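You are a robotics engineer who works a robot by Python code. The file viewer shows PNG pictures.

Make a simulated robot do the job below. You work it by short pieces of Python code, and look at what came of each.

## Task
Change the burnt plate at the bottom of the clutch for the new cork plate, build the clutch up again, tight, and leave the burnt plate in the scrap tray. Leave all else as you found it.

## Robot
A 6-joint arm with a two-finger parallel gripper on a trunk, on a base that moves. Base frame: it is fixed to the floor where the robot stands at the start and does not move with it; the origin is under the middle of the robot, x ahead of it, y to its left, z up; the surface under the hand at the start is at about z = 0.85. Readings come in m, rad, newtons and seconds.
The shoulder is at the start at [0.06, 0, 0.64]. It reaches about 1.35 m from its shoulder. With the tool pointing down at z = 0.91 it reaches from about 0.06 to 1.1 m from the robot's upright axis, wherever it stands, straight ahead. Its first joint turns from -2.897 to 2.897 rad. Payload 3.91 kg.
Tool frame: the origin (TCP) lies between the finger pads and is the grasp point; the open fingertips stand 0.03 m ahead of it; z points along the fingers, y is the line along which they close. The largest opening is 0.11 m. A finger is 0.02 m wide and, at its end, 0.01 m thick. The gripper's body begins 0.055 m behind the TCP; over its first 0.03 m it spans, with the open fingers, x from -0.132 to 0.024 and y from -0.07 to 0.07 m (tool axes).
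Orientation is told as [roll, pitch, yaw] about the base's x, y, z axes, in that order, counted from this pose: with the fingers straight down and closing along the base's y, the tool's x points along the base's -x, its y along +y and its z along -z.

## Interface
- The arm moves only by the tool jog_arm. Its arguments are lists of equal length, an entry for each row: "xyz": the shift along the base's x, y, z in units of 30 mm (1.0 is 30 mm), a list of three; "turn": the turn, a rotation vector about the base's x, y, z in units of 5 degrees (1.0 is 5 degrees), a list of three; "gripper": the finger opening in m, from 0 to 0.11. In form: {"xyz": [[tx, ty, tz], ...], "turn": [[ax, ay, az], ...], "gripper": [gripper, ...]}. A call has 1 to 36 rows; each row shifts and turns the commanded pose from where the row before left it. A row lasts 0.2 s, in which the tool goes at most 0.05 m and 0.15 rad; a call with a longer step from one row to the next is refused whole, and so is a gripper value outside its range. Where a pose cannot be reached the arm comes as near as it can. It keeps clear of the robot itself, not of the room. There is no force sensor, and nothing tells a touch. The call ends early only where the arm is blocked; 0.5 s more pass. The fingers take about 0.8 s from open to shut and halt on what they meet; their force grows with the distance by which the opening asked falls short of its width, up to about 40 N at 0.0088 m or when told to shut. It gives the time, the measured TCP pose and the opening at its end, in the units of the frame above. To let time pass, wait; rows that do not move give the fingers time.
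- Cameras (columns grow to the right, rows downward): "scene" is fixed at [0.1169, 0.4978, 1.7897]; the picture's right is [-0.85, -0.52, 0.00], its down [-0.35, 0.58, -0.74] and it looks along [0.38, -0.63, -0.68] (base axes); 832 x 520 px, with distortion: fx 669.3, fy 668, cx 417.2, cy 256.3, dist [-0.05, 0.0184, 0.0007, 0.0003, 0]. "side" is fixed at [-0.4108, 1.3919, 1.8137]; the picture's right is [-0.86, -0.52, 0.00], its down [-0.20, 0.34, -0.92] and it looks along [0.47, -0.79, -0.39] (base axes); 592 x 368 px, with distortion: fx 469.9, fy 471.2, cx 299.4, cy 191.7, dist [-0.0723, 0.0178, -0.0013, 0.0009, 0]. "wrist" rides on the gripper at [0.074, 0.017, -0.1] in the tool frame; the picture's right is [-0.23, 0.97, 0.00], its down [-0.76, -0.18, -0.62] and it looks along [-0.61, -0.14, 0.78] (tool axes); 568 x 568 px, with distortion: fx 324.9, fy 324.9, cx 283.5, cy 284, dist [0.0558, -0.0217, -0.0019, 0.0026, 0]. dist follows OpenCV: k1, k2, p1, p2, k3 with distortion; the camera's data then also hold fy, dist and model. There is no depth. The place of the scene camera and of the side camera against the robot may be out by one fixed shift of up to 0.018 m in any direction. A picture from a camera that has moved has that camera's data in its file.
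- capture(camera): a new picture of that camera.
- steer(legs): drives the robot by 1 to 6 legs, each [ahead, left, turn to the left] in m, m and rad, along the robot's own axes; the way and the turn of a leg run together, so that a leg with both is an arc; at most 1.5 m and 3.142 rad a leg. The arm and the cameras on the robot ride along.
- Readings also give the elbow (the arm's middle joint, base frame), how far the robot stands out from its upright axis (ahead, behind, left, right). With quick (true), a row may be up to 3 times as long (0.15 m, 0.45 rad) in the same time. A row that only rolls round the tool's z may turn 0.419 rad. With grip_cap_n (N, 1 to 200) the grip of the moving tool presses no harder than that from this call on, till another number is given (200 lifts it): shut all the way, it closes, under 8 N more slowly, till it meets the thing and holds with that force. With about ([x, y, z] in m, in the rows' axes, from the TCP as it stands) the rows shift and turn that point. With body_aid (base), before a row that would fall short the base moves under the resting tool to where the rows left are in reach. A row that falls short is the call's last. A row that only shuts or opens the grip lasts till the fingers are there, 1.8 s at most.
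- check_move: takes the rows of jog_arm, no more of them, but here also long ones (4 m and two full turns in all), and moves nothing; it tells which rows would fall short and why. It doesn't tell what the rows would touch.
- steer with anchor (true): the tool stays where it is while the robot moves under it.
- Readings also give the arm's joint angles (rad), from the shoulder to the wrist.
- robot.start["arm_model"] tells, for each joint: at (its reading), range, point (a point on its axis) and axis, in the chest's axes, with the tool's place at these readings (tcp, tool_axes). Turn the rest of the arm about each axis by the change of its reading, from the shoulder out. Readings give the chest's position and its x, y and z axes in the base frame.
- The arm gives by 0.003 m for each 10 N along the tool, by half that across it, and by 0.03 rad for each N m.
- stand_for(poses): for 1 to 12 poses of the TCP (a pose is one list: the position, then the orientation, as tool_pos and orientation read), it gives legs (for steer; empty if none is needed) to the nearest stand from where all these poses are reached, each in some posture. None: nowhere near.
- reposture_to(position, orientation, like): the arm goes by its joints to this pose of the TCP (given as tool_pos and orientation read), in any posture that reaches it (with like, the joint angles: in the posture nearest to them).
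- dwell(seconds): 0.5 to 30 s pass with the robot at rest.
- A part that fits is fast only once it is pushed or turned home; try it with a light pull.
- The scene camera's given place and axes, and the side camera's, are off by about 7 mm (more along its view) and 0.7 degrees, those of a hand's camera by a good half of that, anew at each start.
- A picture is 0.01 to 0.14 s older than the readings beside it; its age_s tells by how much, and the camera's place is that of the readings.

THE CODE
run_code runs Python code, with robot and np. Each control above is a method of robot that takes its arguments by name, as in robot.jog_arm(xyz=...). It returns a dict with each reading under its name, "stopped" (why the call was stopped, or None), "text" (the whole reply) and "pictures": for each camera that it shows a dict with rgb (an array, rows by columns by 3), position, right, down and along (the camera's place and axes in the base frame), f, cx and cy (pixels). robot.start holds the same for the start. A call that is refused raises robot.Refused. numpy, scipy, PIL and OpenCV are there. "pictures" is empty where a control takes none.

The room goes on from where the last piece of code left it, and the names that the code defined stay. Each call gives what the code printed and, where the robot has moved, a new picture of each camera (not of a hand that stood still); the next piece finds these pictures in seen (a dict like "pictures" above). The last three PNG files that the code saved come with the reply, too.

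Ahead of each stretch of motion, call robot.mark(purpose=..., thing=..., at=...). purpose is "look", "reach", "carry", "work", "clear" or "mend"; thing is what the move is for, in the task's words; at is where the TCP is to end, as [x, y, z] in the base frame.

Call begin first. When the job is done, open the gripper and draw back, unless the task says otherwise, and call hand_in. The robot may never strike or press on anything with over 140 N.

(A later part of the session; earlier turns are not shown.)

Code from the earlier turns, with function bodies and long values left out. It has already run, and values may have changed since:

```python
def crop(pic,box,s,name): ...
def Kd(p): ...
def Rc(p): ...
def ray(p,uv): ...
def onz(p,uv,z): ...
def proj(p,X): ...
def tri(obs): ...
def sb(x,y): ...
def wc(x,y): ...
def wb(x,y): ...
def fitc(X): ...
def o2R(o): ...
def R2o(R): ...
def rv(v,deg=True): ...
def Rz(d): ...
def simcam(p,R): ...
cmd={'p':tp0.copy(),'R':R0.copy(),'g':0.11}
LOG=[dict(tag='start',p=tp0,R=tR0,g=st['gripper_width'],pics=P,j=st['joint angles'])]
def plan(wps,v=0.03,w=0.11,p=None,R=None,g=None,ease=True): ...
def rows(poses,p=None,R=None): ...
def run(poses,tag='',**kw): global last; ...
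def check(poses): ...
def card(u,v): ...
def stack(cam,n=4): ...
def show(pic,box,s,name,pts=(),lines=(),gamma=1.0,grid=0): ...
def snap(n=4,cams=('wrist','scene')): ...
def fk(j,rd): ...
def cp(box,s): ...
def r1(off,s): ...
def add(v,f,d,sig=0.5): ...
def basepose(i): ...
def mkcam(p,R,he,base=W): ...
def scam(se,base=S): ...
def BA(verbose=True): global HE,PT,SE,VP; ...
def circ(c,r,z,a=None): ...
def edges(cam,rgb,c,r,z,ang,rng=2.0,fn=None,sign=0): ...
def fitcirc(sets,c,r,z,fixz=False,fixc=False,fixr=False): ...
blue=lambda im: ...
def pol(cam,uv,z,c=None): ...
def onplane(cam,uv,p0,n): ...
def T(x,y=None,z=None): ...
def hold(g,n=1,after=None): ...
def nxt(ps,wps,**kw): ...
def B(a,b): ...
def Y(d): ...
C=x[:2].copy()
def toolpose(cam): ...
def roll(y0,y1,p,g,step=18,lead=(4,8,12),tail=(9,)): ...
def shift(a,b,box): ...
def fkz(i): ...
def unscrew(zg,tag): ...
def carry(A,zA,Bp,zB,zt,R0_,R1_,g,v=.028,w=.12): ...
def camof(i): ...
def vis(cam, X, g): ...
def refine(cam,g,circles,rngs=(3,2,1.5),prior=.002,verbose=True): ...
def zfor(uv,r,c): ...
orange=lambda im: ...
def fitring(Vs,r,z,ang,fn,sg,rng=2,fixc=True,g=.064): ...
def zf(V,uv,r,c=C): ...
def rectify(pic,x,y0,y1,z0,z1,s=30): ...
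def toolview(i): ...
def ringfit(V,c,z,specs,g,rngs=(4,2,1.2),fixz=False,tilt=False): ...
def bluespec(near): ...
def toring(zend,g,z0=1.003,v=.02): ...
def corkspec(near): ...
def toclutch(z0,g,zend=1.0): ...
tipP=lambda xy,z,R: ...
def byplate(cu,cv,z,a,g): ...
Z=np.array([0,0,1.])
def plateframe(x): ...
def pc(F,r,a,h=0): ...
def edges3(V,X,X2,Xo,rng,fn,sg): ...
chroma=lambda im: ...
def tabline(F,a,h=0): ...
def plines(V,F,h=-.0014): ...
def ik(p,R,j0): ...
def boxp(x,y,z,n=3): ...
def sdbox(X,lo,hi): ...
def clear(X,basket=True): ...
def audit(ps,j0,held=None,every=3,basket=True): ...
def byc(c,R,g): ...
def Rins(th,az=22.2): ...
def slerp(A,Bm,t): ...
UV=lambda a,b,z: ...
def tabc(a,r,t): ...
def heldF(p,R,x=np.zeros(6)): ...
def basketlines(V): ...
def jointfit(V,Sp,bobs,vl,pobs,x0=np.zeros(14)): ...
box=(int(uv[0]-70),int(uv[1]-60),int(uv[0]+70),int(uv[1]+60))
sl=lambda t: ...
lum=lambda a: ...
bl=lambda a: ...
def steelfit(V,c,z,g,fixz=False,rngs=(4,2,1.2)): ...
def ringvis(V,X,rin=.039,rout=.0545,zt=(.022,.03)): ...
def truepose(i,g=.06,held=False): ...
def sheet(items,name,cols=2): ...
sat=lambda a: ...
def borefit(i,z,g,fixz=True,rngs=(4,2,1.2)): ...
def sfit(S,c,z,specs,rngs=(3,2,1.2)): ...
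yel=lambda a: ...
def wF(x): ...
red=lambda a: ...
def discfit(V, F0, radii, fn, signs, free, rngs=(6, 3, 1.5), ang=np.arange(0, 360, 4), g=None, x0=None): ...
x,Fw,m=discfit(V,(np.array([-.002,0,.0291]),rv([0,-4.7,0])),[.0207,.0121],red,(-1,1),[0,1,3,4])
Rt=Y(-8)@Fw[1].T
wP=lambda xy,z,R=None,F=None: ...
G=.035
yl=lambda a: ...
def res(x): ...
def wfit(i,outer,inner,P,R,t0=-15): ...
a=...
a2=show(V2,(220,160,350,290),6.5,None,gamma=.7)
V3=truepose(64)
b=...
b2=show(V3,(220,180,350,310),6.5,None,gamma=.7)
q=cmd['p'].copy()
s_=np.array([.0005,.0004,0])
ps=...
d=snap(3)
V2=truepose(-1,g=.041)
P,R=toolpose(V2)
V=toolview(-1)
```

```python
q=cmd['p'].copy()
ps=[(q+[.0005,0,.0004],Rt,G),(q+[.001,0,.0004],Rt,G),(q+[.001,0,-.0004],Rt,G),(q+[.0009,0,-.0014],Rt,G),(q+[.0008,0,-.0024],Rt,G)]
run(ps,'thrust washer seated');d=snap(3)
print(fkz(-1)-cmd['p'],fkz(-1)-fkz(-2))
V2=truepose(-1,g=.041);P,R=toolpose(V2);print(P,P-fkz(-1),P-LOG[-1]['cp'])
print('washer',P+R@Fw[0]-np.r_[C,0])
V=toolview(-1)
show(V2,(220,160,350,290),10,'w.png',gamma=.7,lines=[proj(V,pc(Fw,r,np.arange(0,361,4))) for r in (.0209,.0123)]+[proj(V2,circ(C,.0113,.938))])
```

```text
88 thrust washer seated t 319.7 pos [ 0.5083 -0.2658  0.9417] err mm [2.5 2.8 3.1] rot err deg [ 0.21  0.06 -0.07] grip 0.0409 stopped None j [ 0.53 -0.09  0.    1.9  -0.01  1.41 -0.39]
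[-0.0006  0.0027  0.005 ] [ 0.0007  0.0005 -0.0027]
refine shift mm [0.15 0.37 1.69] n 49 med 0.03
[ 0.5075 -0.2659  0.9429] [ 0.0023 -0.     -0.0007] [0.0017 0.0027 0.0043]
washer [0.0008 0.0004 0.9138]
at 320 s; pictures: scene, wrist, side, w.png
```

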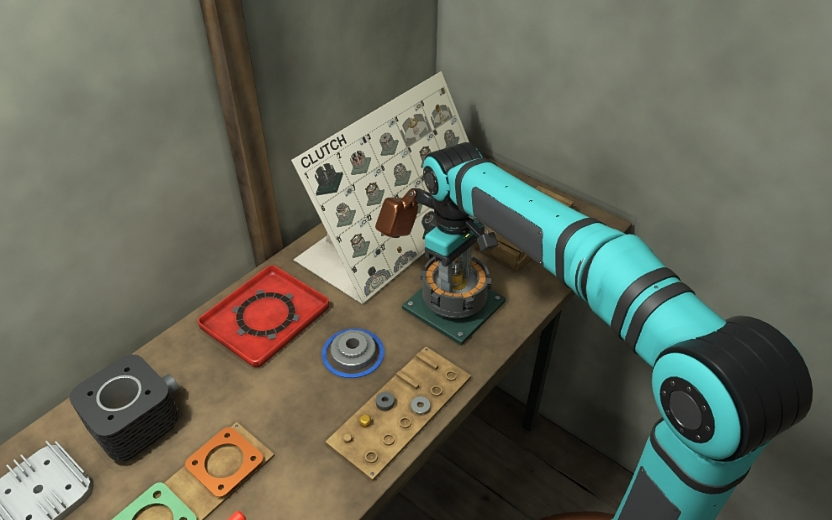

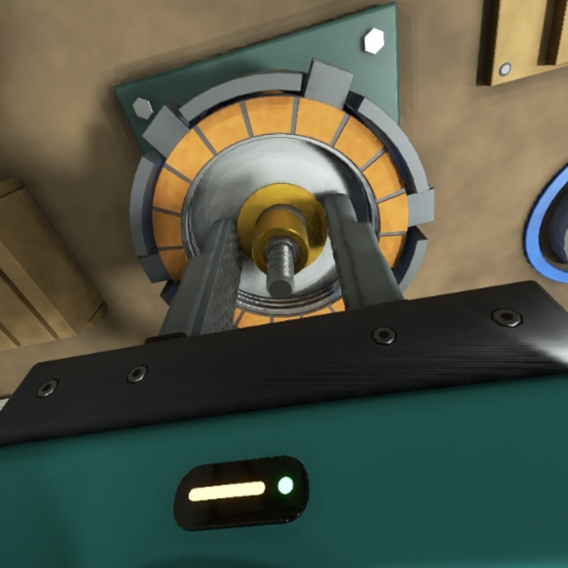

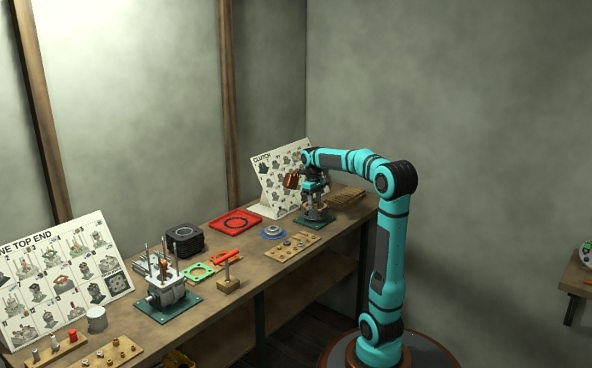

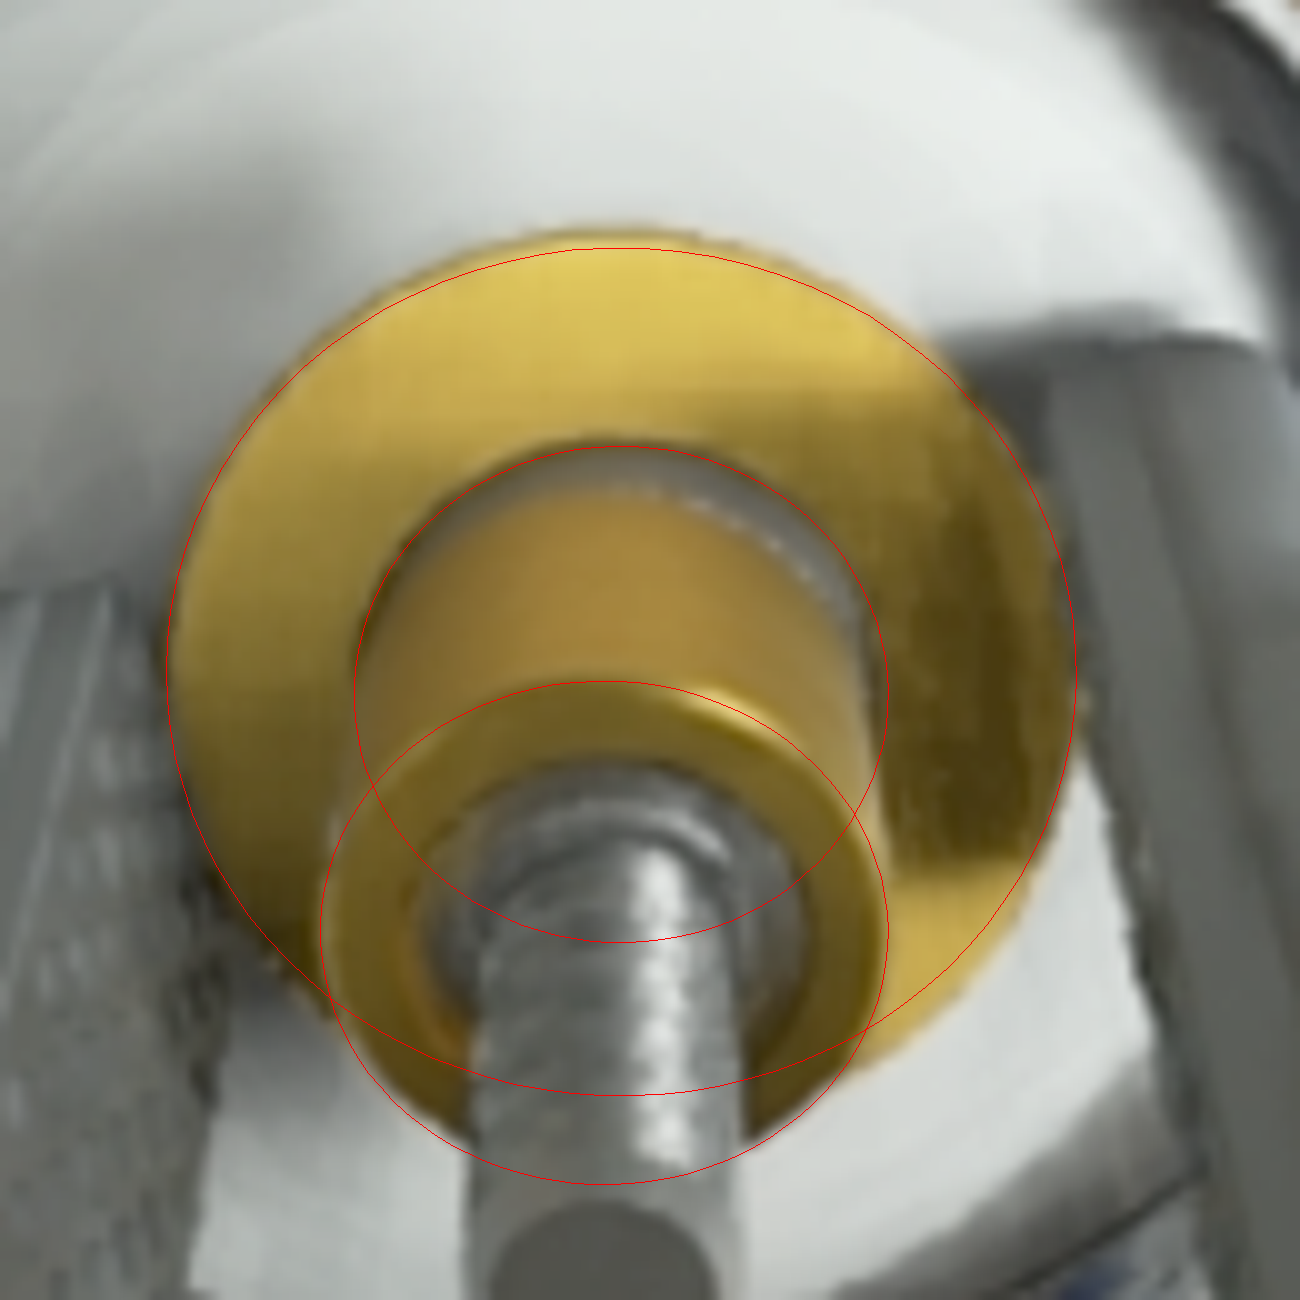

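```python
robot.mark(purpose='clear',thing='brass thrust washer',at=list(T(C,.985)))
q=cmd['p'].copy()
ps=[(q,Rt,.048)]
ps=nxt(ps,[(q+Z*.022,Rt,.048),(T(C,.985),Y(-8),.056)],v=.015)
run(ps,'thrust washer released');d=snap(4)
V2=truepose(-1,g=.056);P,R=toolpose(V2);print(P,P-fkz(-1),P-LOG[-1]['cp'])
x,F,m=discfit(V2,(np.r_[C,.9116],np.eye(3)),[.0208],yl,(-1,),[0,1,2],rngs=(4,2,1.5),ang=np.arange(60,301,4));print(x,m)
show(V2,(210,130,360,280),8,'w.png',gamma=.8,lines=[proj(V2,circ(C,.0208,.9116)),proj(V2,circ(C,.0113,.938))])
show(d['scene'],box,7,'s.png',gamma=.8)
```

```text
89 thrust washer released t 321.4 pos [ 0.5073 -0.2661  0.986 ] err mm [2.8 2.1 3.1] rot err deg [ 0.16 -0.08 -0.02] grip 0.0556 stopped None j [ 0.54 -0.13  0.    1.86  0.    1.41 -0.4 ]
refine shift mm [0.03 0.86 1.28] n 53 med 0.05
[ 0.5061 -0.2649  0.987 ] [ 0.0028  0.0007 -0.0015] [0.0016 0.0033 0.0041]
[ 0.5067 -0.2666  0.9082  0.      0.      0.0208] 0.050342189275295185
at 321 s; pictures: scene, wrist, side, w.png, s.png
```

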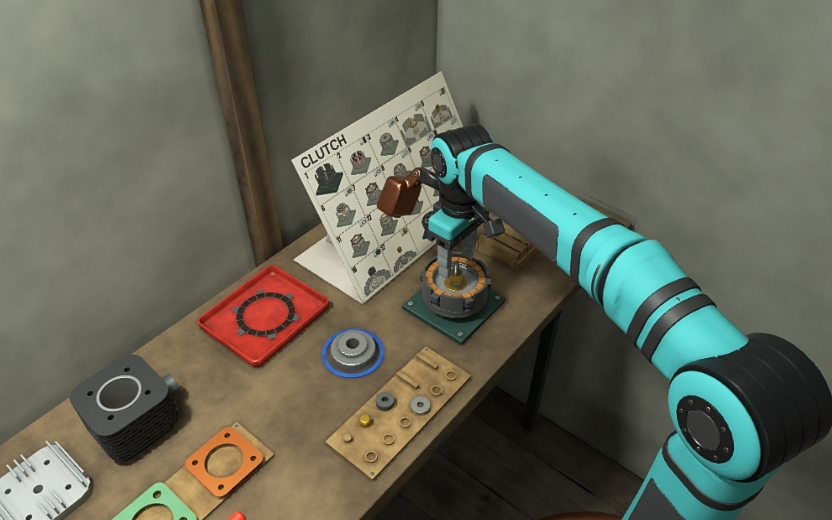

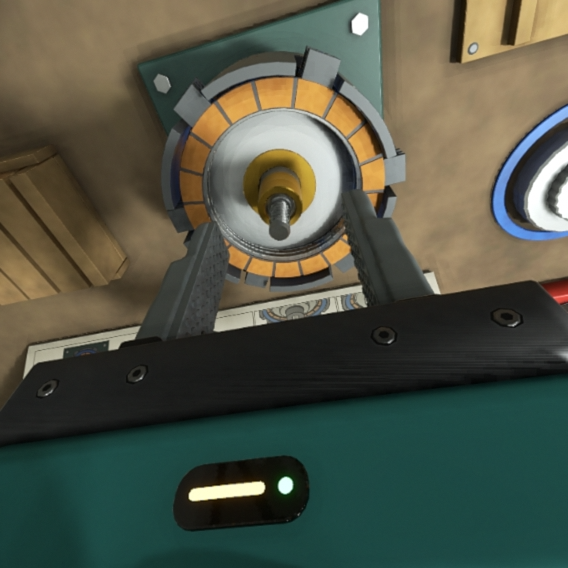

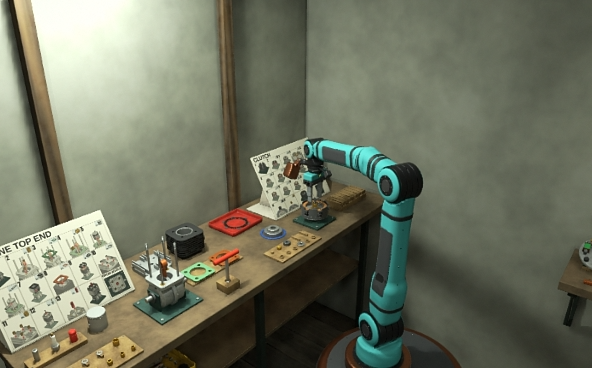

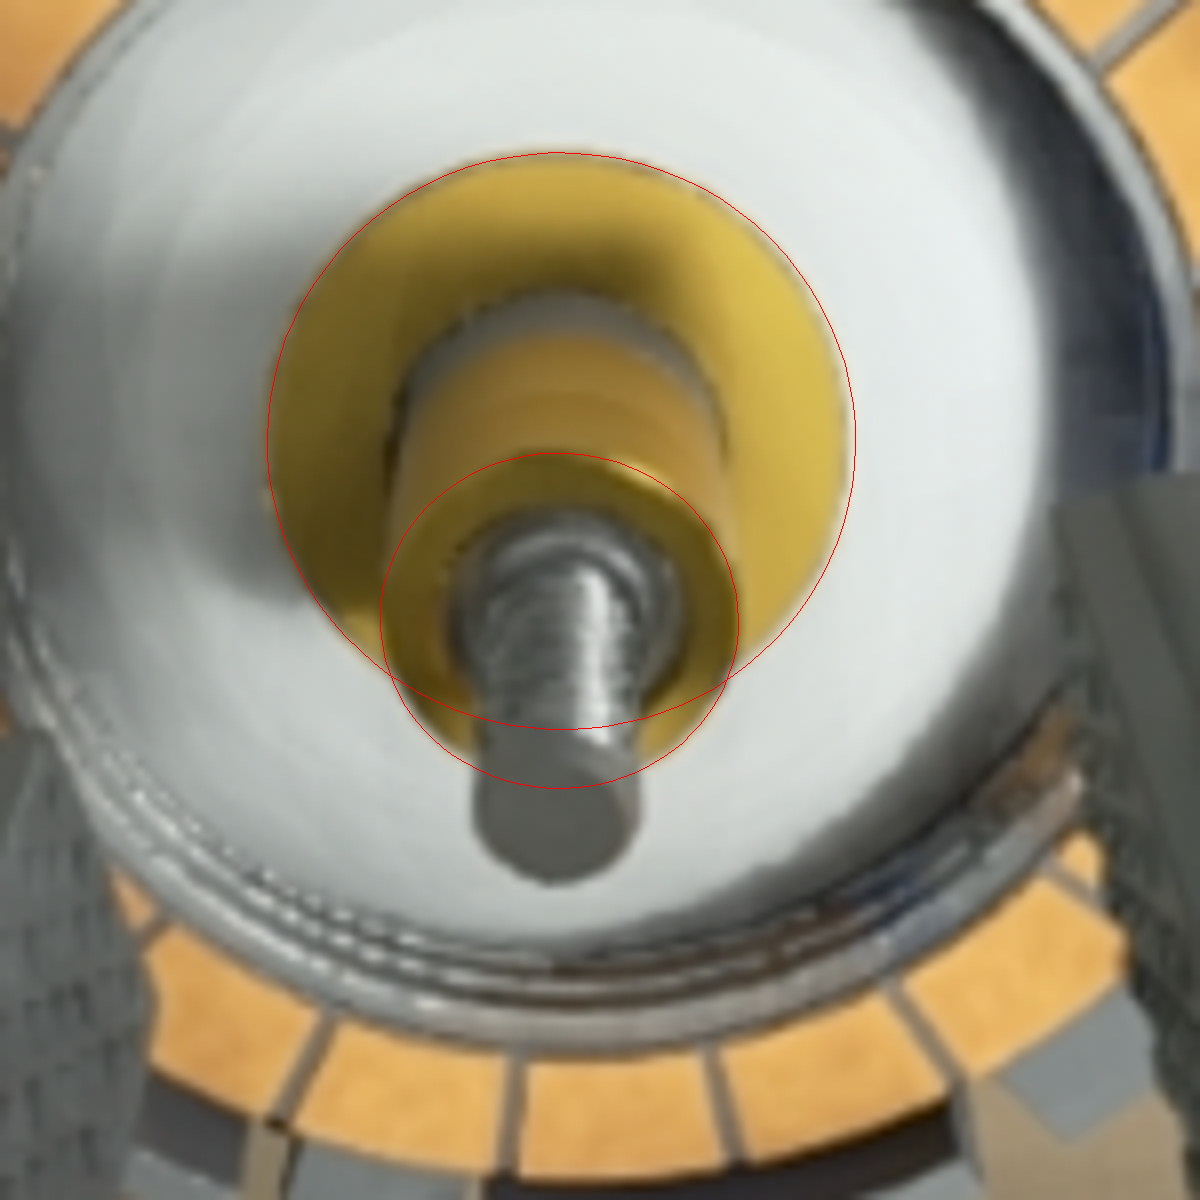

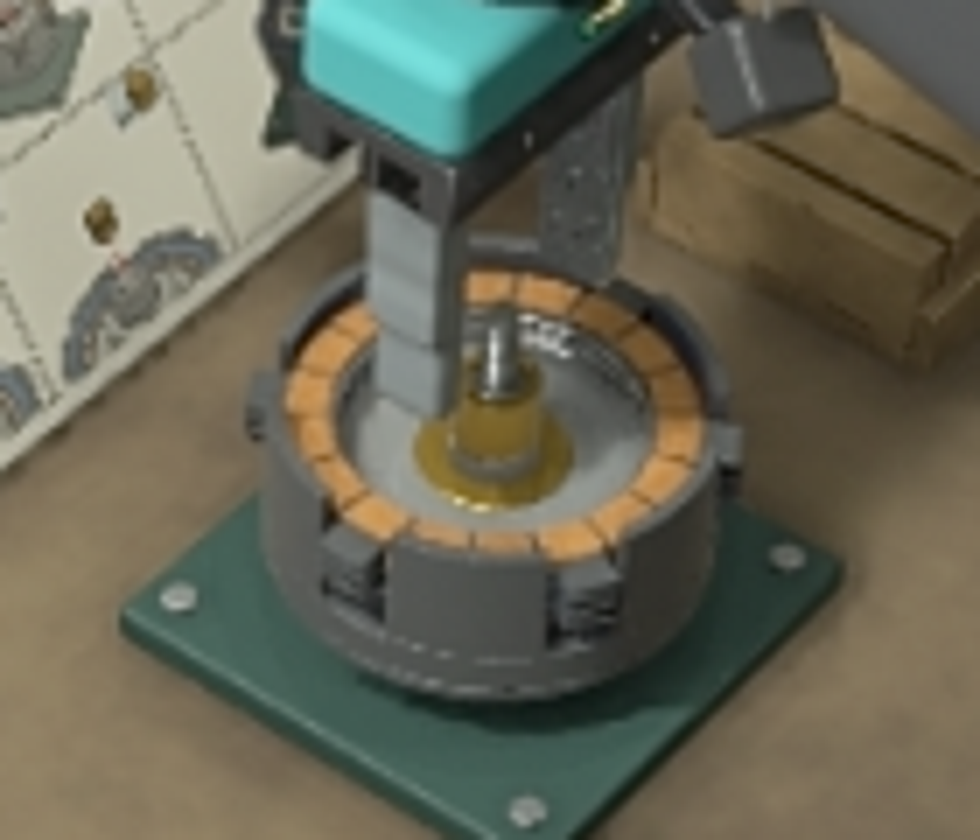

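```python
pH4=LOG[76]['cp']+[-.0008,0,-.0003]
robot.mark(purpose='reach',thing='hub',at=list(pH4))
A=T(C,1.004);D=pH4-A;D[2]=0
ps=plan([(A,Y(-8),.058),(A+D*.15+Z*.004,None,.06),(A+D*.58-Z*.015,None,.064),(pH4-D*.06+Z*.048,None,.064),(pH4+Z*.016,None,.064)],v=.028)
ps=nxt(ps,[(pH4,None,.064)],v=.007)
ps+=hold(0,2,ps)
run(ps,'grip hub 3');snap(2,('wrist',));print(fkz(-1)-cmd['p'])
if .049<last['gripper_width']<.054 and last['stopped'] is None:
    robot.mark(purpose='carry',thing='hub',at=list(T(C,.9617)))
    A=pH4;E=T(C,1.024);D=E-A;D[2]=0
    ps=plan([(A+Z*.014,None,0)],v=.006)
    ps=nxt(ps,[(A+D*.1+Z*.075,None,0),(A+D*.5+Z*.127,None,0),(E-D*.08+Z*.006,None,0),(E,None,0)],v=.026)
    run(ps,'hub over stud')
d=snap(3)
show(d['wrist'],(130,30,440,340),4,'w.png',gamma=.8)
show(d['scene'],(390,215,520,335),7,'s.png',gamma=.8)
```

```text
90 grip hub 3 t 326.0 pos [ 0.6001 -0.0715  0.901 ] err mm [0.7 3.2 3.9] rot err deg [ 0.05 -0.06 -0.14] grip 0.0514 stopped None j [ 0.13 -0.06  0.    1.95  0.    1.25  0.01]
[-0.0022  0.0017  0.0054]
91 hub over stud t 330.1 pos [ 0.5056 -0.265   1.0241] err mm [1.1 3.2 2.2] rot err deg [ 0.06 -0.01 -0.19] grip 0.0514 stopped None j [ 0.54 -0.13  0.    1.79  0.    1.48 -0.4 ]
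at 330 s; pictures: scene, wrist, side, w.png, s.png
```

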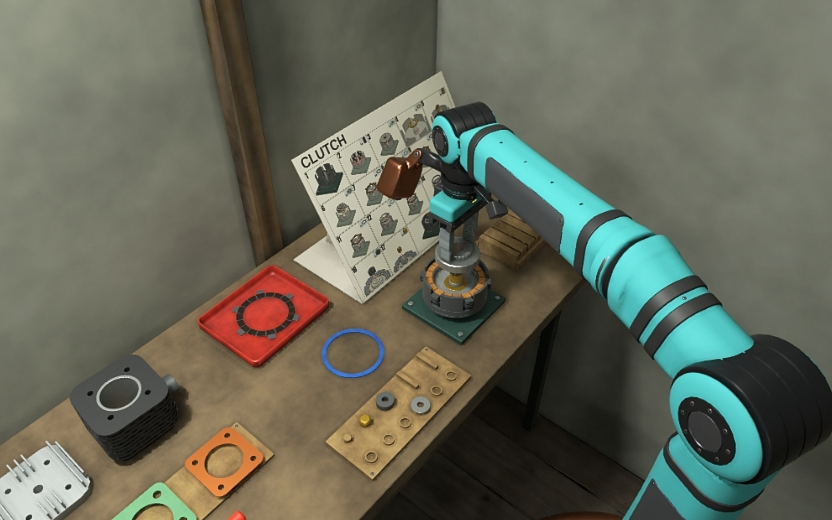

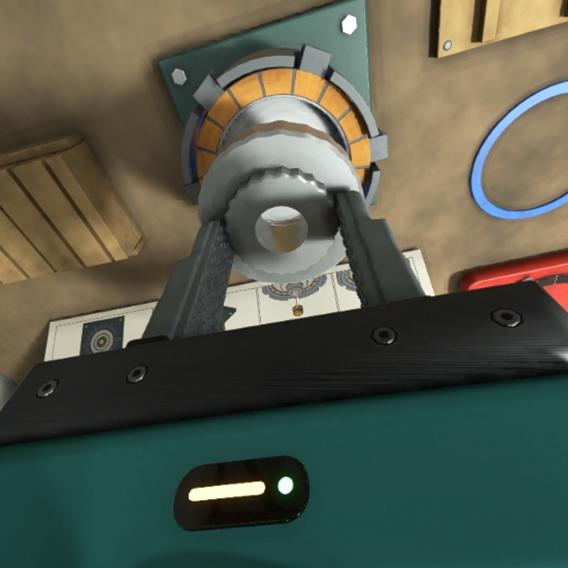

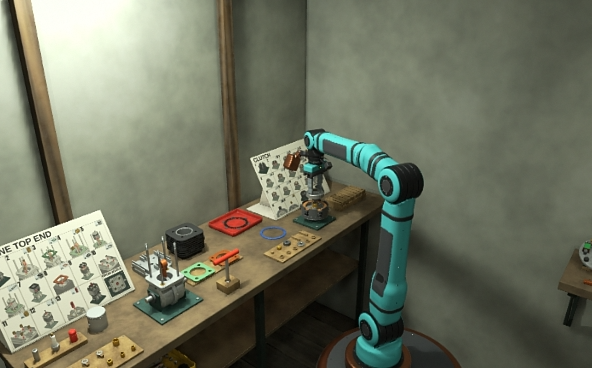

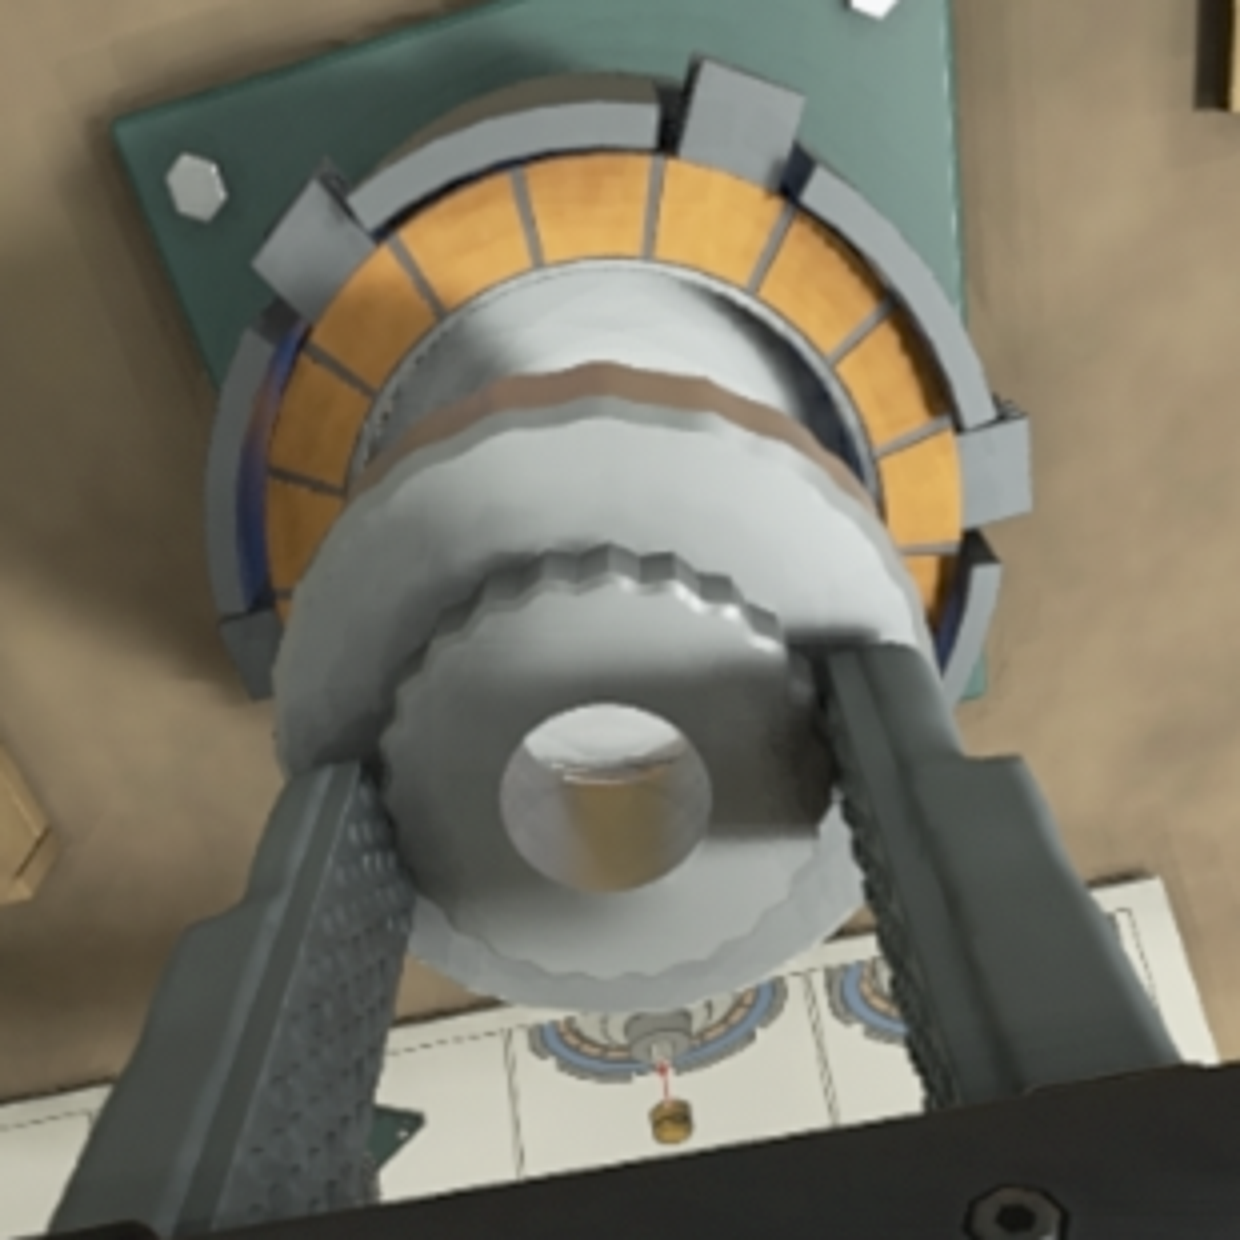

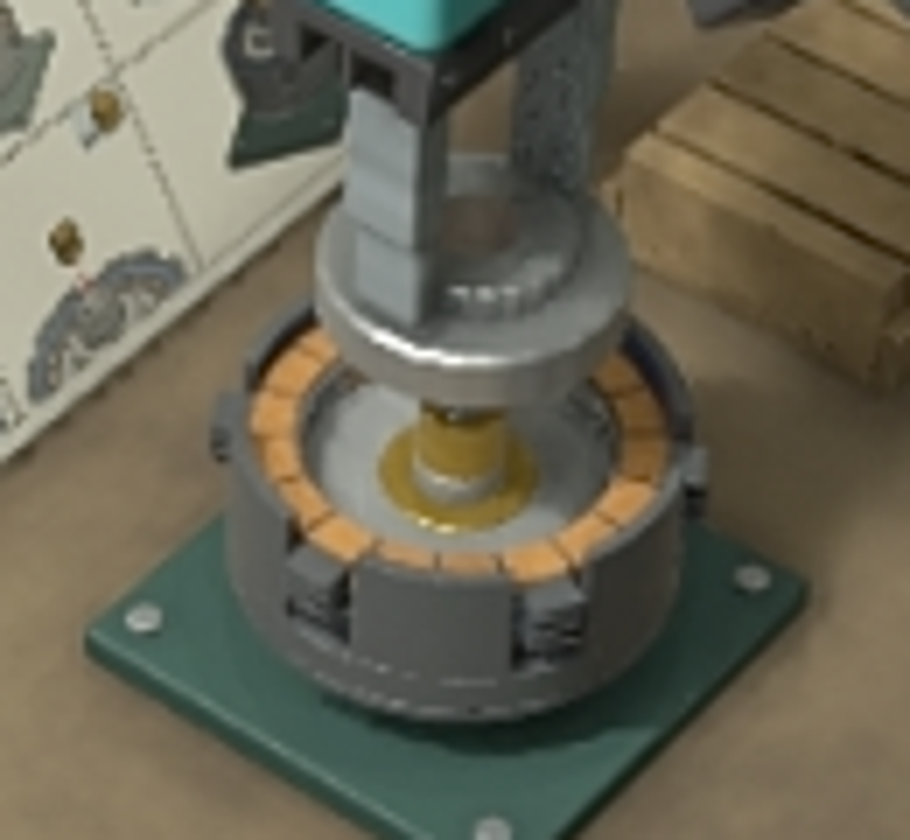

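```python
for i in (25,26,27,90,91):
    c=borefit(i,.0245,.0515,False)[0];c2=borefit(i,.0245,.0515,True)[0]
    if i!=90:
        V2=truepose(i,g=.0515);P,R=toolpose(V2)
        print(i,'tool',P,'P-cp',P-LOG[i]['cp'],'P-fk',P-fkz(i),'bore',c,c2,'hub-C',P+R@c-np.r_[C,0],P+R@c2-np.r_[C,0],'axis',-R[:,2])
    else: print(i,c,c2)
for i in (27,75,91):
    V=toolview(i);c=borefit(i,.0245,.0515,True)[0]
    print(i,c,ringfit(V,c[:2],c[2]+.0255,[(.0118,0,np.arange(145,220,3),None,0)],.0516,fixz=True,rngs=(3,2)),ringfit(V,c[:2],c[2]+.0255,[(.0388,0,np.arange(-45,25,1),None,0)],.0516,fixz=True,rngs=(3,2)))
sheet([show(toolview(i),(190,110,380,290),4.5,None,gamma=.8,lines=[proj(toolview(i),circ((0,0),.0118,.0245)),proj(toolview(i),circ((0,0),.0118,.05)),proj(toolview(i),circ((0,0),.039,.05))]) for i in (27,91)],'w.png')
```

```text
refine shift mm [-0.76 -0.17  0.07] n 45 med 0.04
25 tool [ 0.5064 -0.2662  0.9619] P-cp [0.0009 0.0016 0.0016] P-fk [ 0.0028  0.0006 -0.0011] bore [-0.001 -0.001  0.028] [ 0.0008 -0.0002  0.0245] hub-C [ 0.0015 -0.0016  0.9339] [-0.0002 -0.0005  0.9374] axis [0.0023 0.0009 1.    ]
refine shift mm [-0.66 -0.09 -0.29] n 55 med 0.09
26 tool [ 0.5065 -0.2656  0.9702] P-cp [0.0009 0.0023 0.0019] P-fk [ 0.0032  0.0009 -0.0015] bore [ 0.0003 -0.0004  0.0253] [ 0.0007 -0.0003  0.0245] hub-C [ 0.0003 -0.0001  0.9448] [-0.0001  0.0001  0.9457] axis [0.0036 0.0003 1.    ]
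refine shift mm [-0.75 -0.5  -0.05] n 63 med 0.09
27 tool [ 0.5066 -0.2657  1.0407] P-cp [0.0011 0.0022 0.0019] P-fk [ 0.0033  0.0004 -0.0015] bore [ 0.0008 -0.0002  0.0244] [ 0.0007 -0.0003  0.0245] hub-C [-0.0001  0.0001  1.0164] [-0.      0.      1.0162] axis [0.0036 0.     1.    ]
90 [-0.0003 -0.0004  0.0268] [ 0.0008 -0.0001  0.0245]
refine shift mm [-0.2   0.29  1.11] n 62 med 0.05
91 tool [ 0.5053 -0.2652  1.0252] P-cp [0.0008 0.003  0.0033] P-fk [ 0.0026  0.0007 -0.0016] bore [ 0.0004 -0.0002  0.0256] [ 0.001  -0.      0.0245] hub-C [-0.0008  0.0006  0.9995] [-0.0014  0.0008  1.0007] axis [-0.0003 -0.0004  1.    ]
27 [ 0.0007 -0.0003  0.0245] (array([0.0014, 0.0001, 0.05  ]), np.float64(0.011), 23) (array([ 0.0009, -0.0005,  0.05  ]), np.float64(0.181), 64)
75 [ 0.0017 -0.0003  0.0245] (array([0.0016, 0.0003, 0.05  ]), np.float64(0.058), 25) (array([ 0.002 , -0.0001,  0.05  ]), np.float64(0.195), 70)
91 [ 0.001  -0.      0.0245] (array([ 0.0016, -0.0012,  0.05  ]), np.float64(0.107), 22) (array([ 0.0007, -0.0006,  0.05  ]), np.float64(0.184), 63)
at 330 s; pictures: w.png
```

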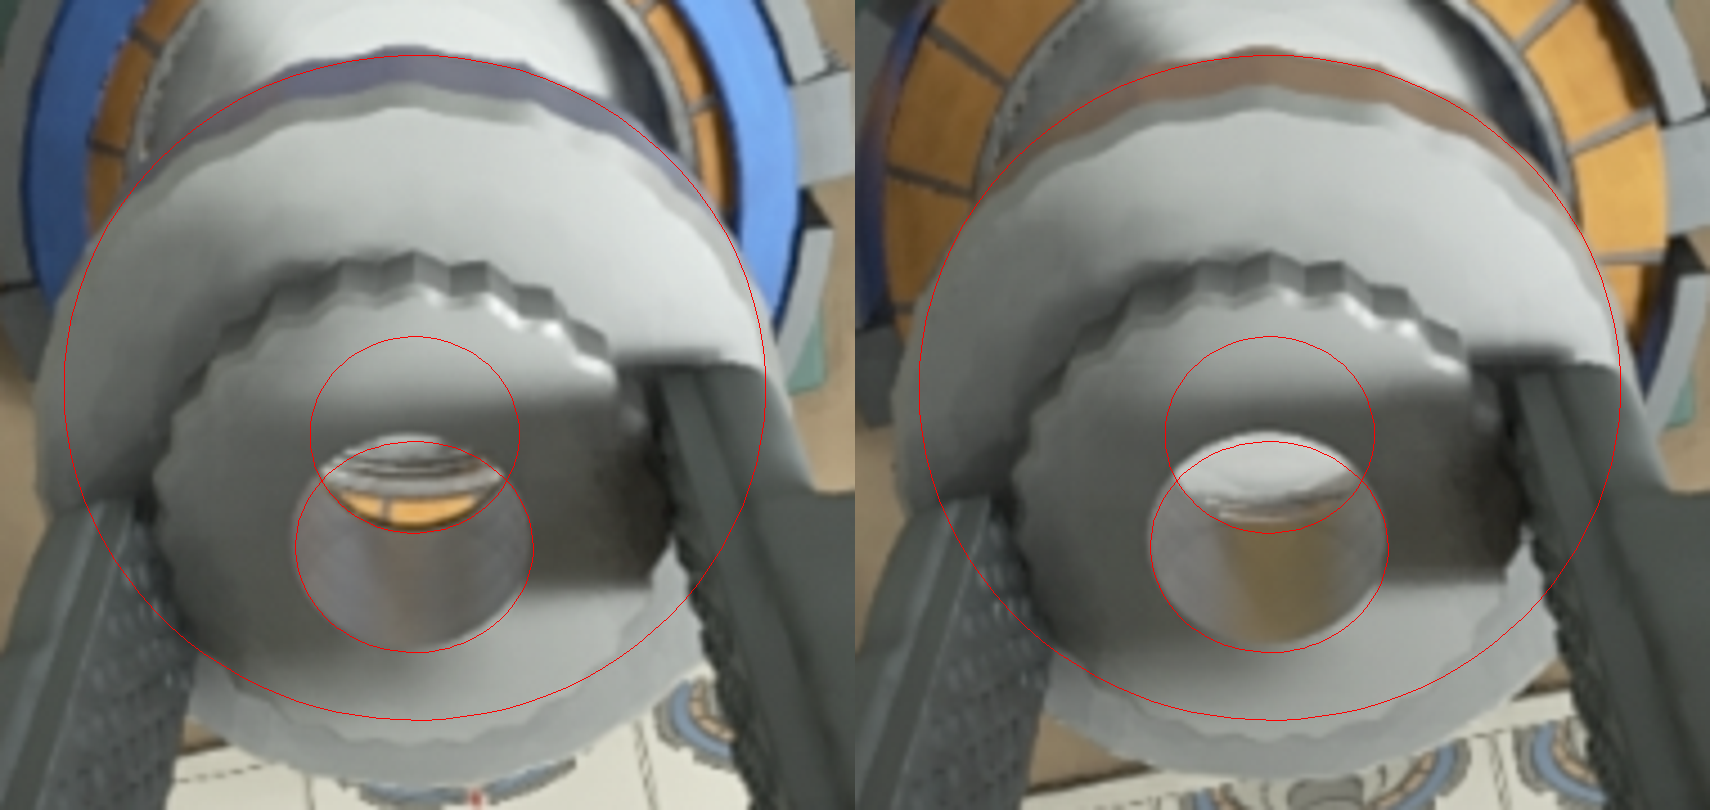

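```python
pC=cmd['p']+[.0008,-.0005,0];pC[2]=.9875
run(plan([(pC,None,0)],v=.009),'hub at bush');d=snap(3)
V2=truepose(-1,g=.0515);P,R=toolpose(V2);print(P,'fk',fkz(-1),'P-cp',P-cmd['p'],'hub foot-C',P+R@[.0008,-.0002,.05]-np.r_[C,0],-R[:,2])
show(V2,(130,30,440,340),4,'w.png',gamma=.8,lines=basketlines(V2)[:-2])
```

```text
92 hub at bush t 331.6 pos [ 0.5066 -0.2655  0.9902] err mm [1.3 3.2 2.7] rot err deg [ 0.06 -0.01 -0.08] grip 0.0514 stopped None j [ 0.54 -0.13  0.    1.85  0.    1.42 -0.4 ]
refine shift mm [0.13 0.31 1.09] n 58 med 0.06
[ 0.5067 -0.2656  0.9911] fk [ 0.5038 -0.2658  0.9912] P-cp [0.0014 0.0031 0.0036] hub foot-C [0.0001 0.0002 0.9411] [ 0.0006 -0.0004  1.    ]
at 332 s; pictures: scene, wrist, side, w.png
```

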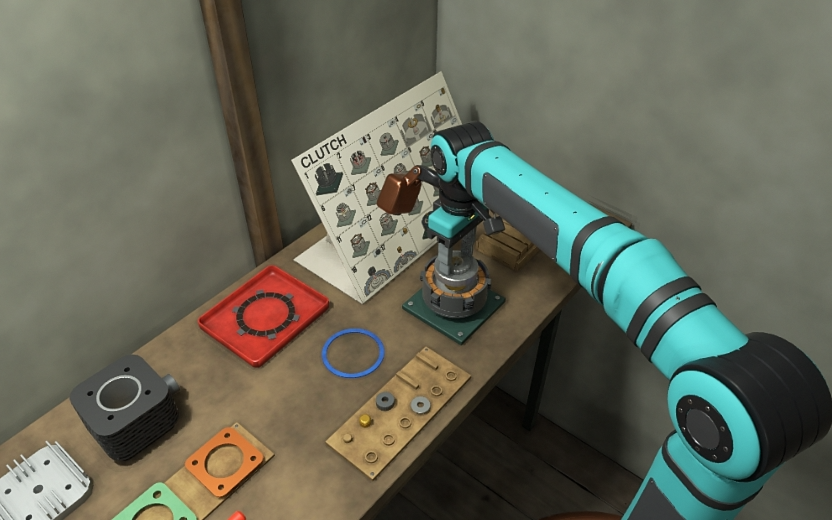

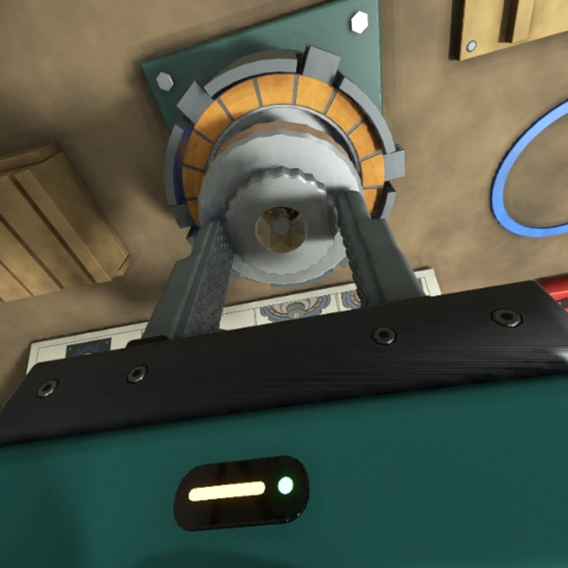

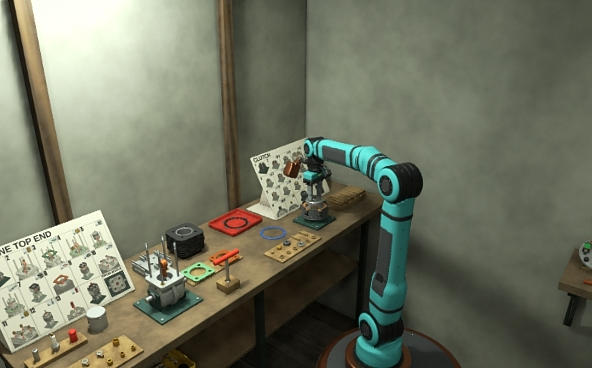

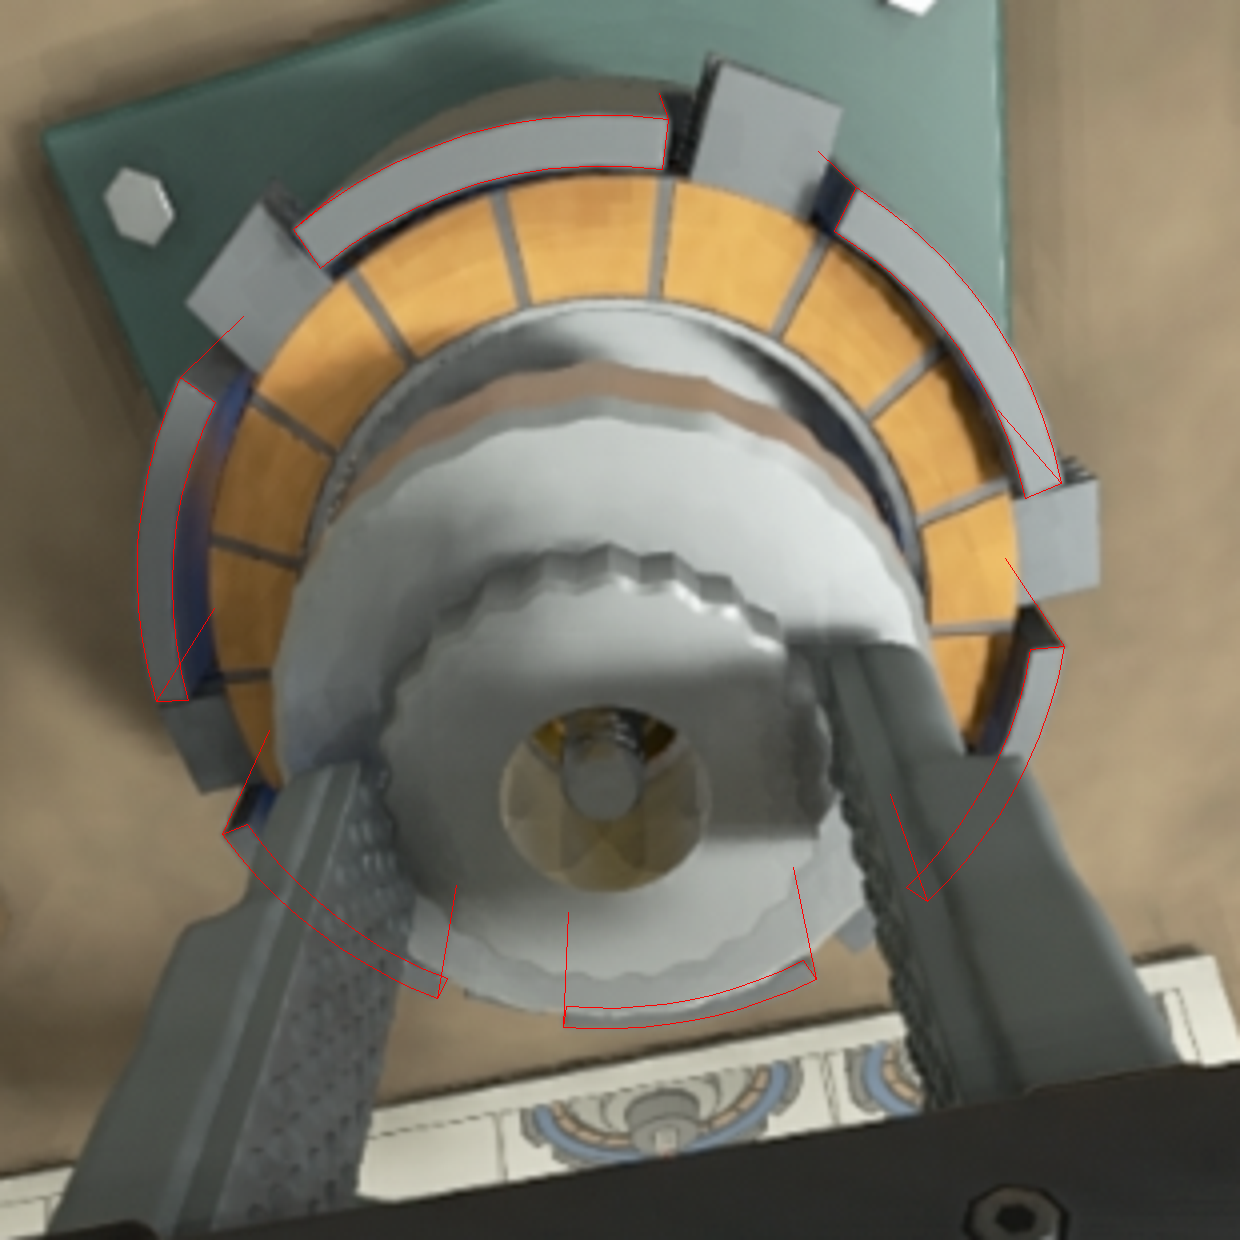

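```python
def guarded(targets,g,lim,tag,v=.0025,R=None):
    for k,t in enumerate(targets):
        run(plan([(np.array(t),R,g)],v=v),tag+' %d'%k);e=fkz(-1)-cmd['p'];print('  fk',fkz(-1),'lag',e)
        if e[2]>lim or last['stopped']: return False
    return True
q=cmd['p']+[0,-.0002,0]
ok=guarded([q-Z*.0068,q-Z*.021,q-Z*.0265,q-Z*.0297],0,.0063,'hub going in')
d=snap(3)
V2=truepose(-1,g=.0515);P,R=toolpose(V2);print(ok,P,'fk',fkz(-1),'P-cp',P-cmd['p'],'hub foot-C',P+R@[.0008,-.0002,.05]-np.r_[C,0],-R[:,2])
sheet([show(toolview(i),(130,30,440,340),2.8,None,gamma=.8) for i in (25,-1)],'w.png')
```

```text
93 hub going in 0 t 332.9 pos [ 0.5083 -0.2658  0.989 ] err mm [3.  3.1 8.3] rot err deg [ 0.03 -0.18 -0.02] grip 0.0514 stopped None j [ 0.54 -0.13  0.    1.85  0.    1.41 -0.4 ]
  fk [ 0.5046 -0.2663  0.9901] lag [-0.0007  0.0025  0.0094]
refine shift mm [0.31 0.75 3.62] n 60 med 0.07
False [ 0.5078 -0.2658  0.9899] fk [ 0.5046 -0.2663  0.9901] P-cp [0.0024 0.0031 0.0092] hub foot-C [ 0.0013 -0.      0.9399] [-0.003   0.0004  1.    ]
at 333 s; pictures: scene, wrist, side, w.png
```

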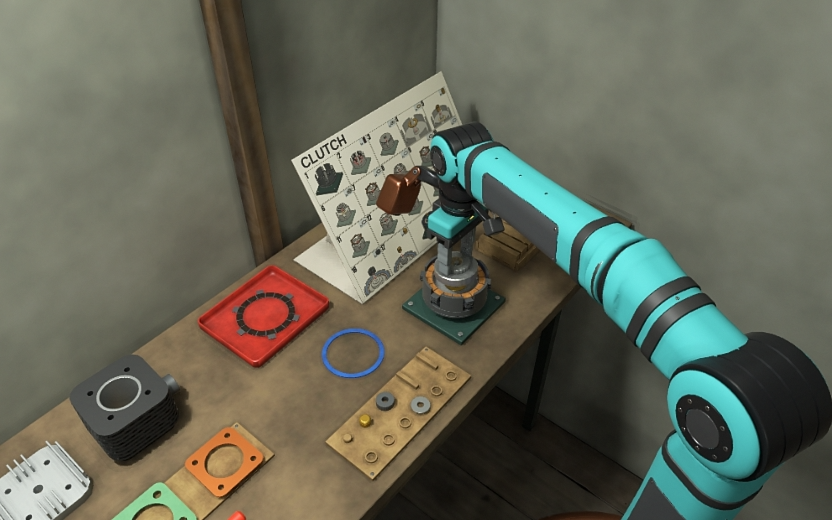

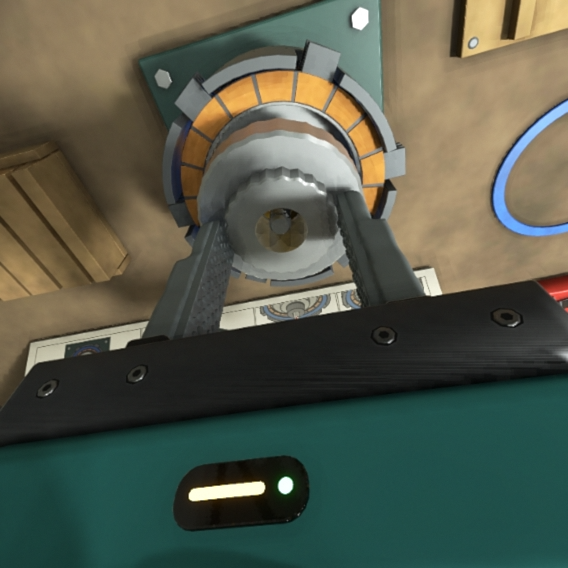

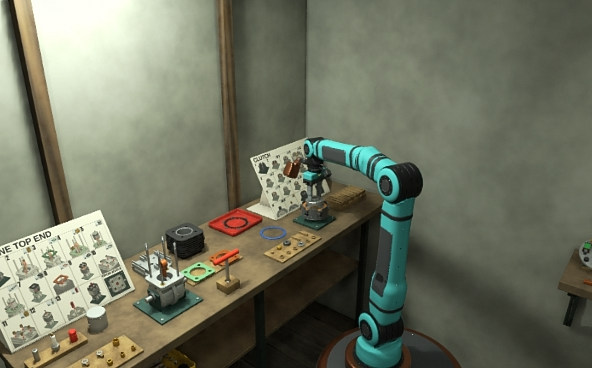

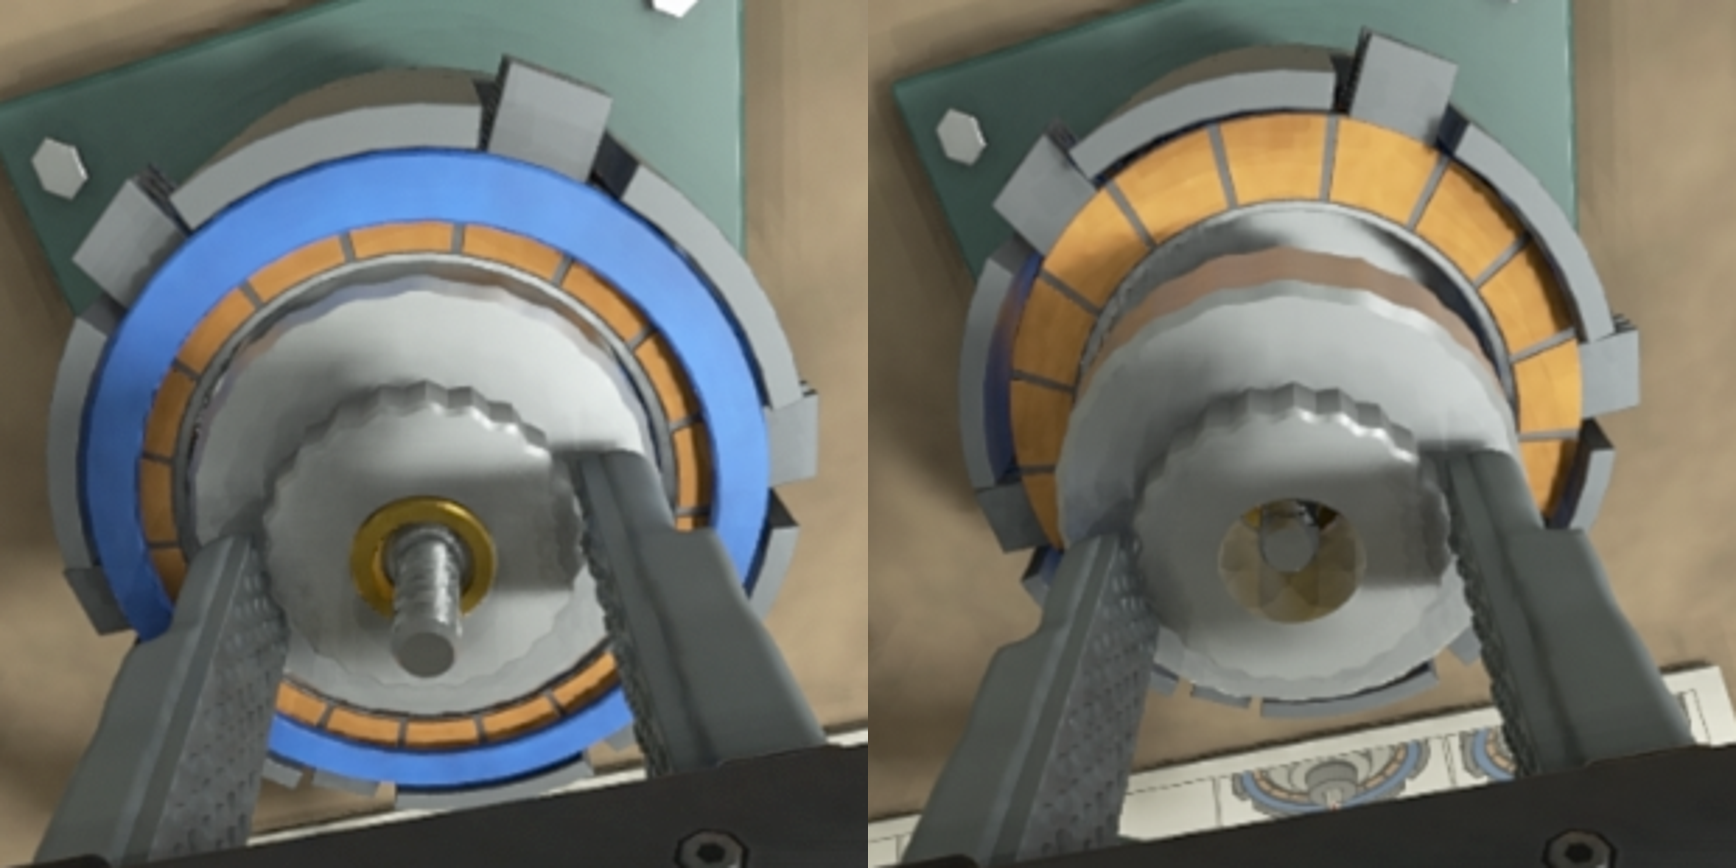

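```python
for i in (27,91,92,93):
    V=toolview(i);c=borefit(i,.0245,.0515,True)[0]
    e=[ringfit(V,c[:2],c[2]+dz,[(r,0,np.arange(a0,a1,1.),None,0)],.0516,fixz=True,rngs=(2,1.5))[0][:2] for r,dz,a0,a1 in ((.0388,.0255,-45,25),(.0372,.0085,-60,40),(.0385,.0095,150,200))]
    print(i,c,e)
sheet([show(toolview(i),(190,110,380,290),4.5,None,gamma=.8,grid=10,lines=[proj(toolview(i),circ((0.0008,-.0002),.0118,.0245)),proj(toolview(i),circ((0.0008,-.0002),.0118,.05)),proj(toolview(i),circ((.0008,-.0002),.039,.05)),proj(toolview(i),circ((.0008,-.0002),.039,.0345))]) for i in (92,93)],'w.png')
sheet([show(toolview(i),(245,190,320,265),11,None,gamma=.6) for i in (92,93)],'w2.png')
```

```text
27 [ 0.0007 -0.0003  0.0245] [array([ 0.0009, -0.0007]), array([ 0.0012, -0.0002]), array([ 0.0007, -0.0001])]
91 [ 0.001  -0.      0.0245] [array([ 0.0007, -0.0007]), array([ 0.0011, -0.0002]), array([0.0016, 0.0013])]
92 [ 0.001  -0.0001  0.0245] [array([ 0.0007, -0.0004]), array([ 0.001 , -0.0002]), array([0.0016, 0.0002])]
93 [ 0.0001 -0.0002  0.0245] [array([-0.0009, -0.0018]), array([ 0.0007, -0.0004]), array([-0.0005,  0.0025])]
at 333 s; pictures: w.png, w2.png
```

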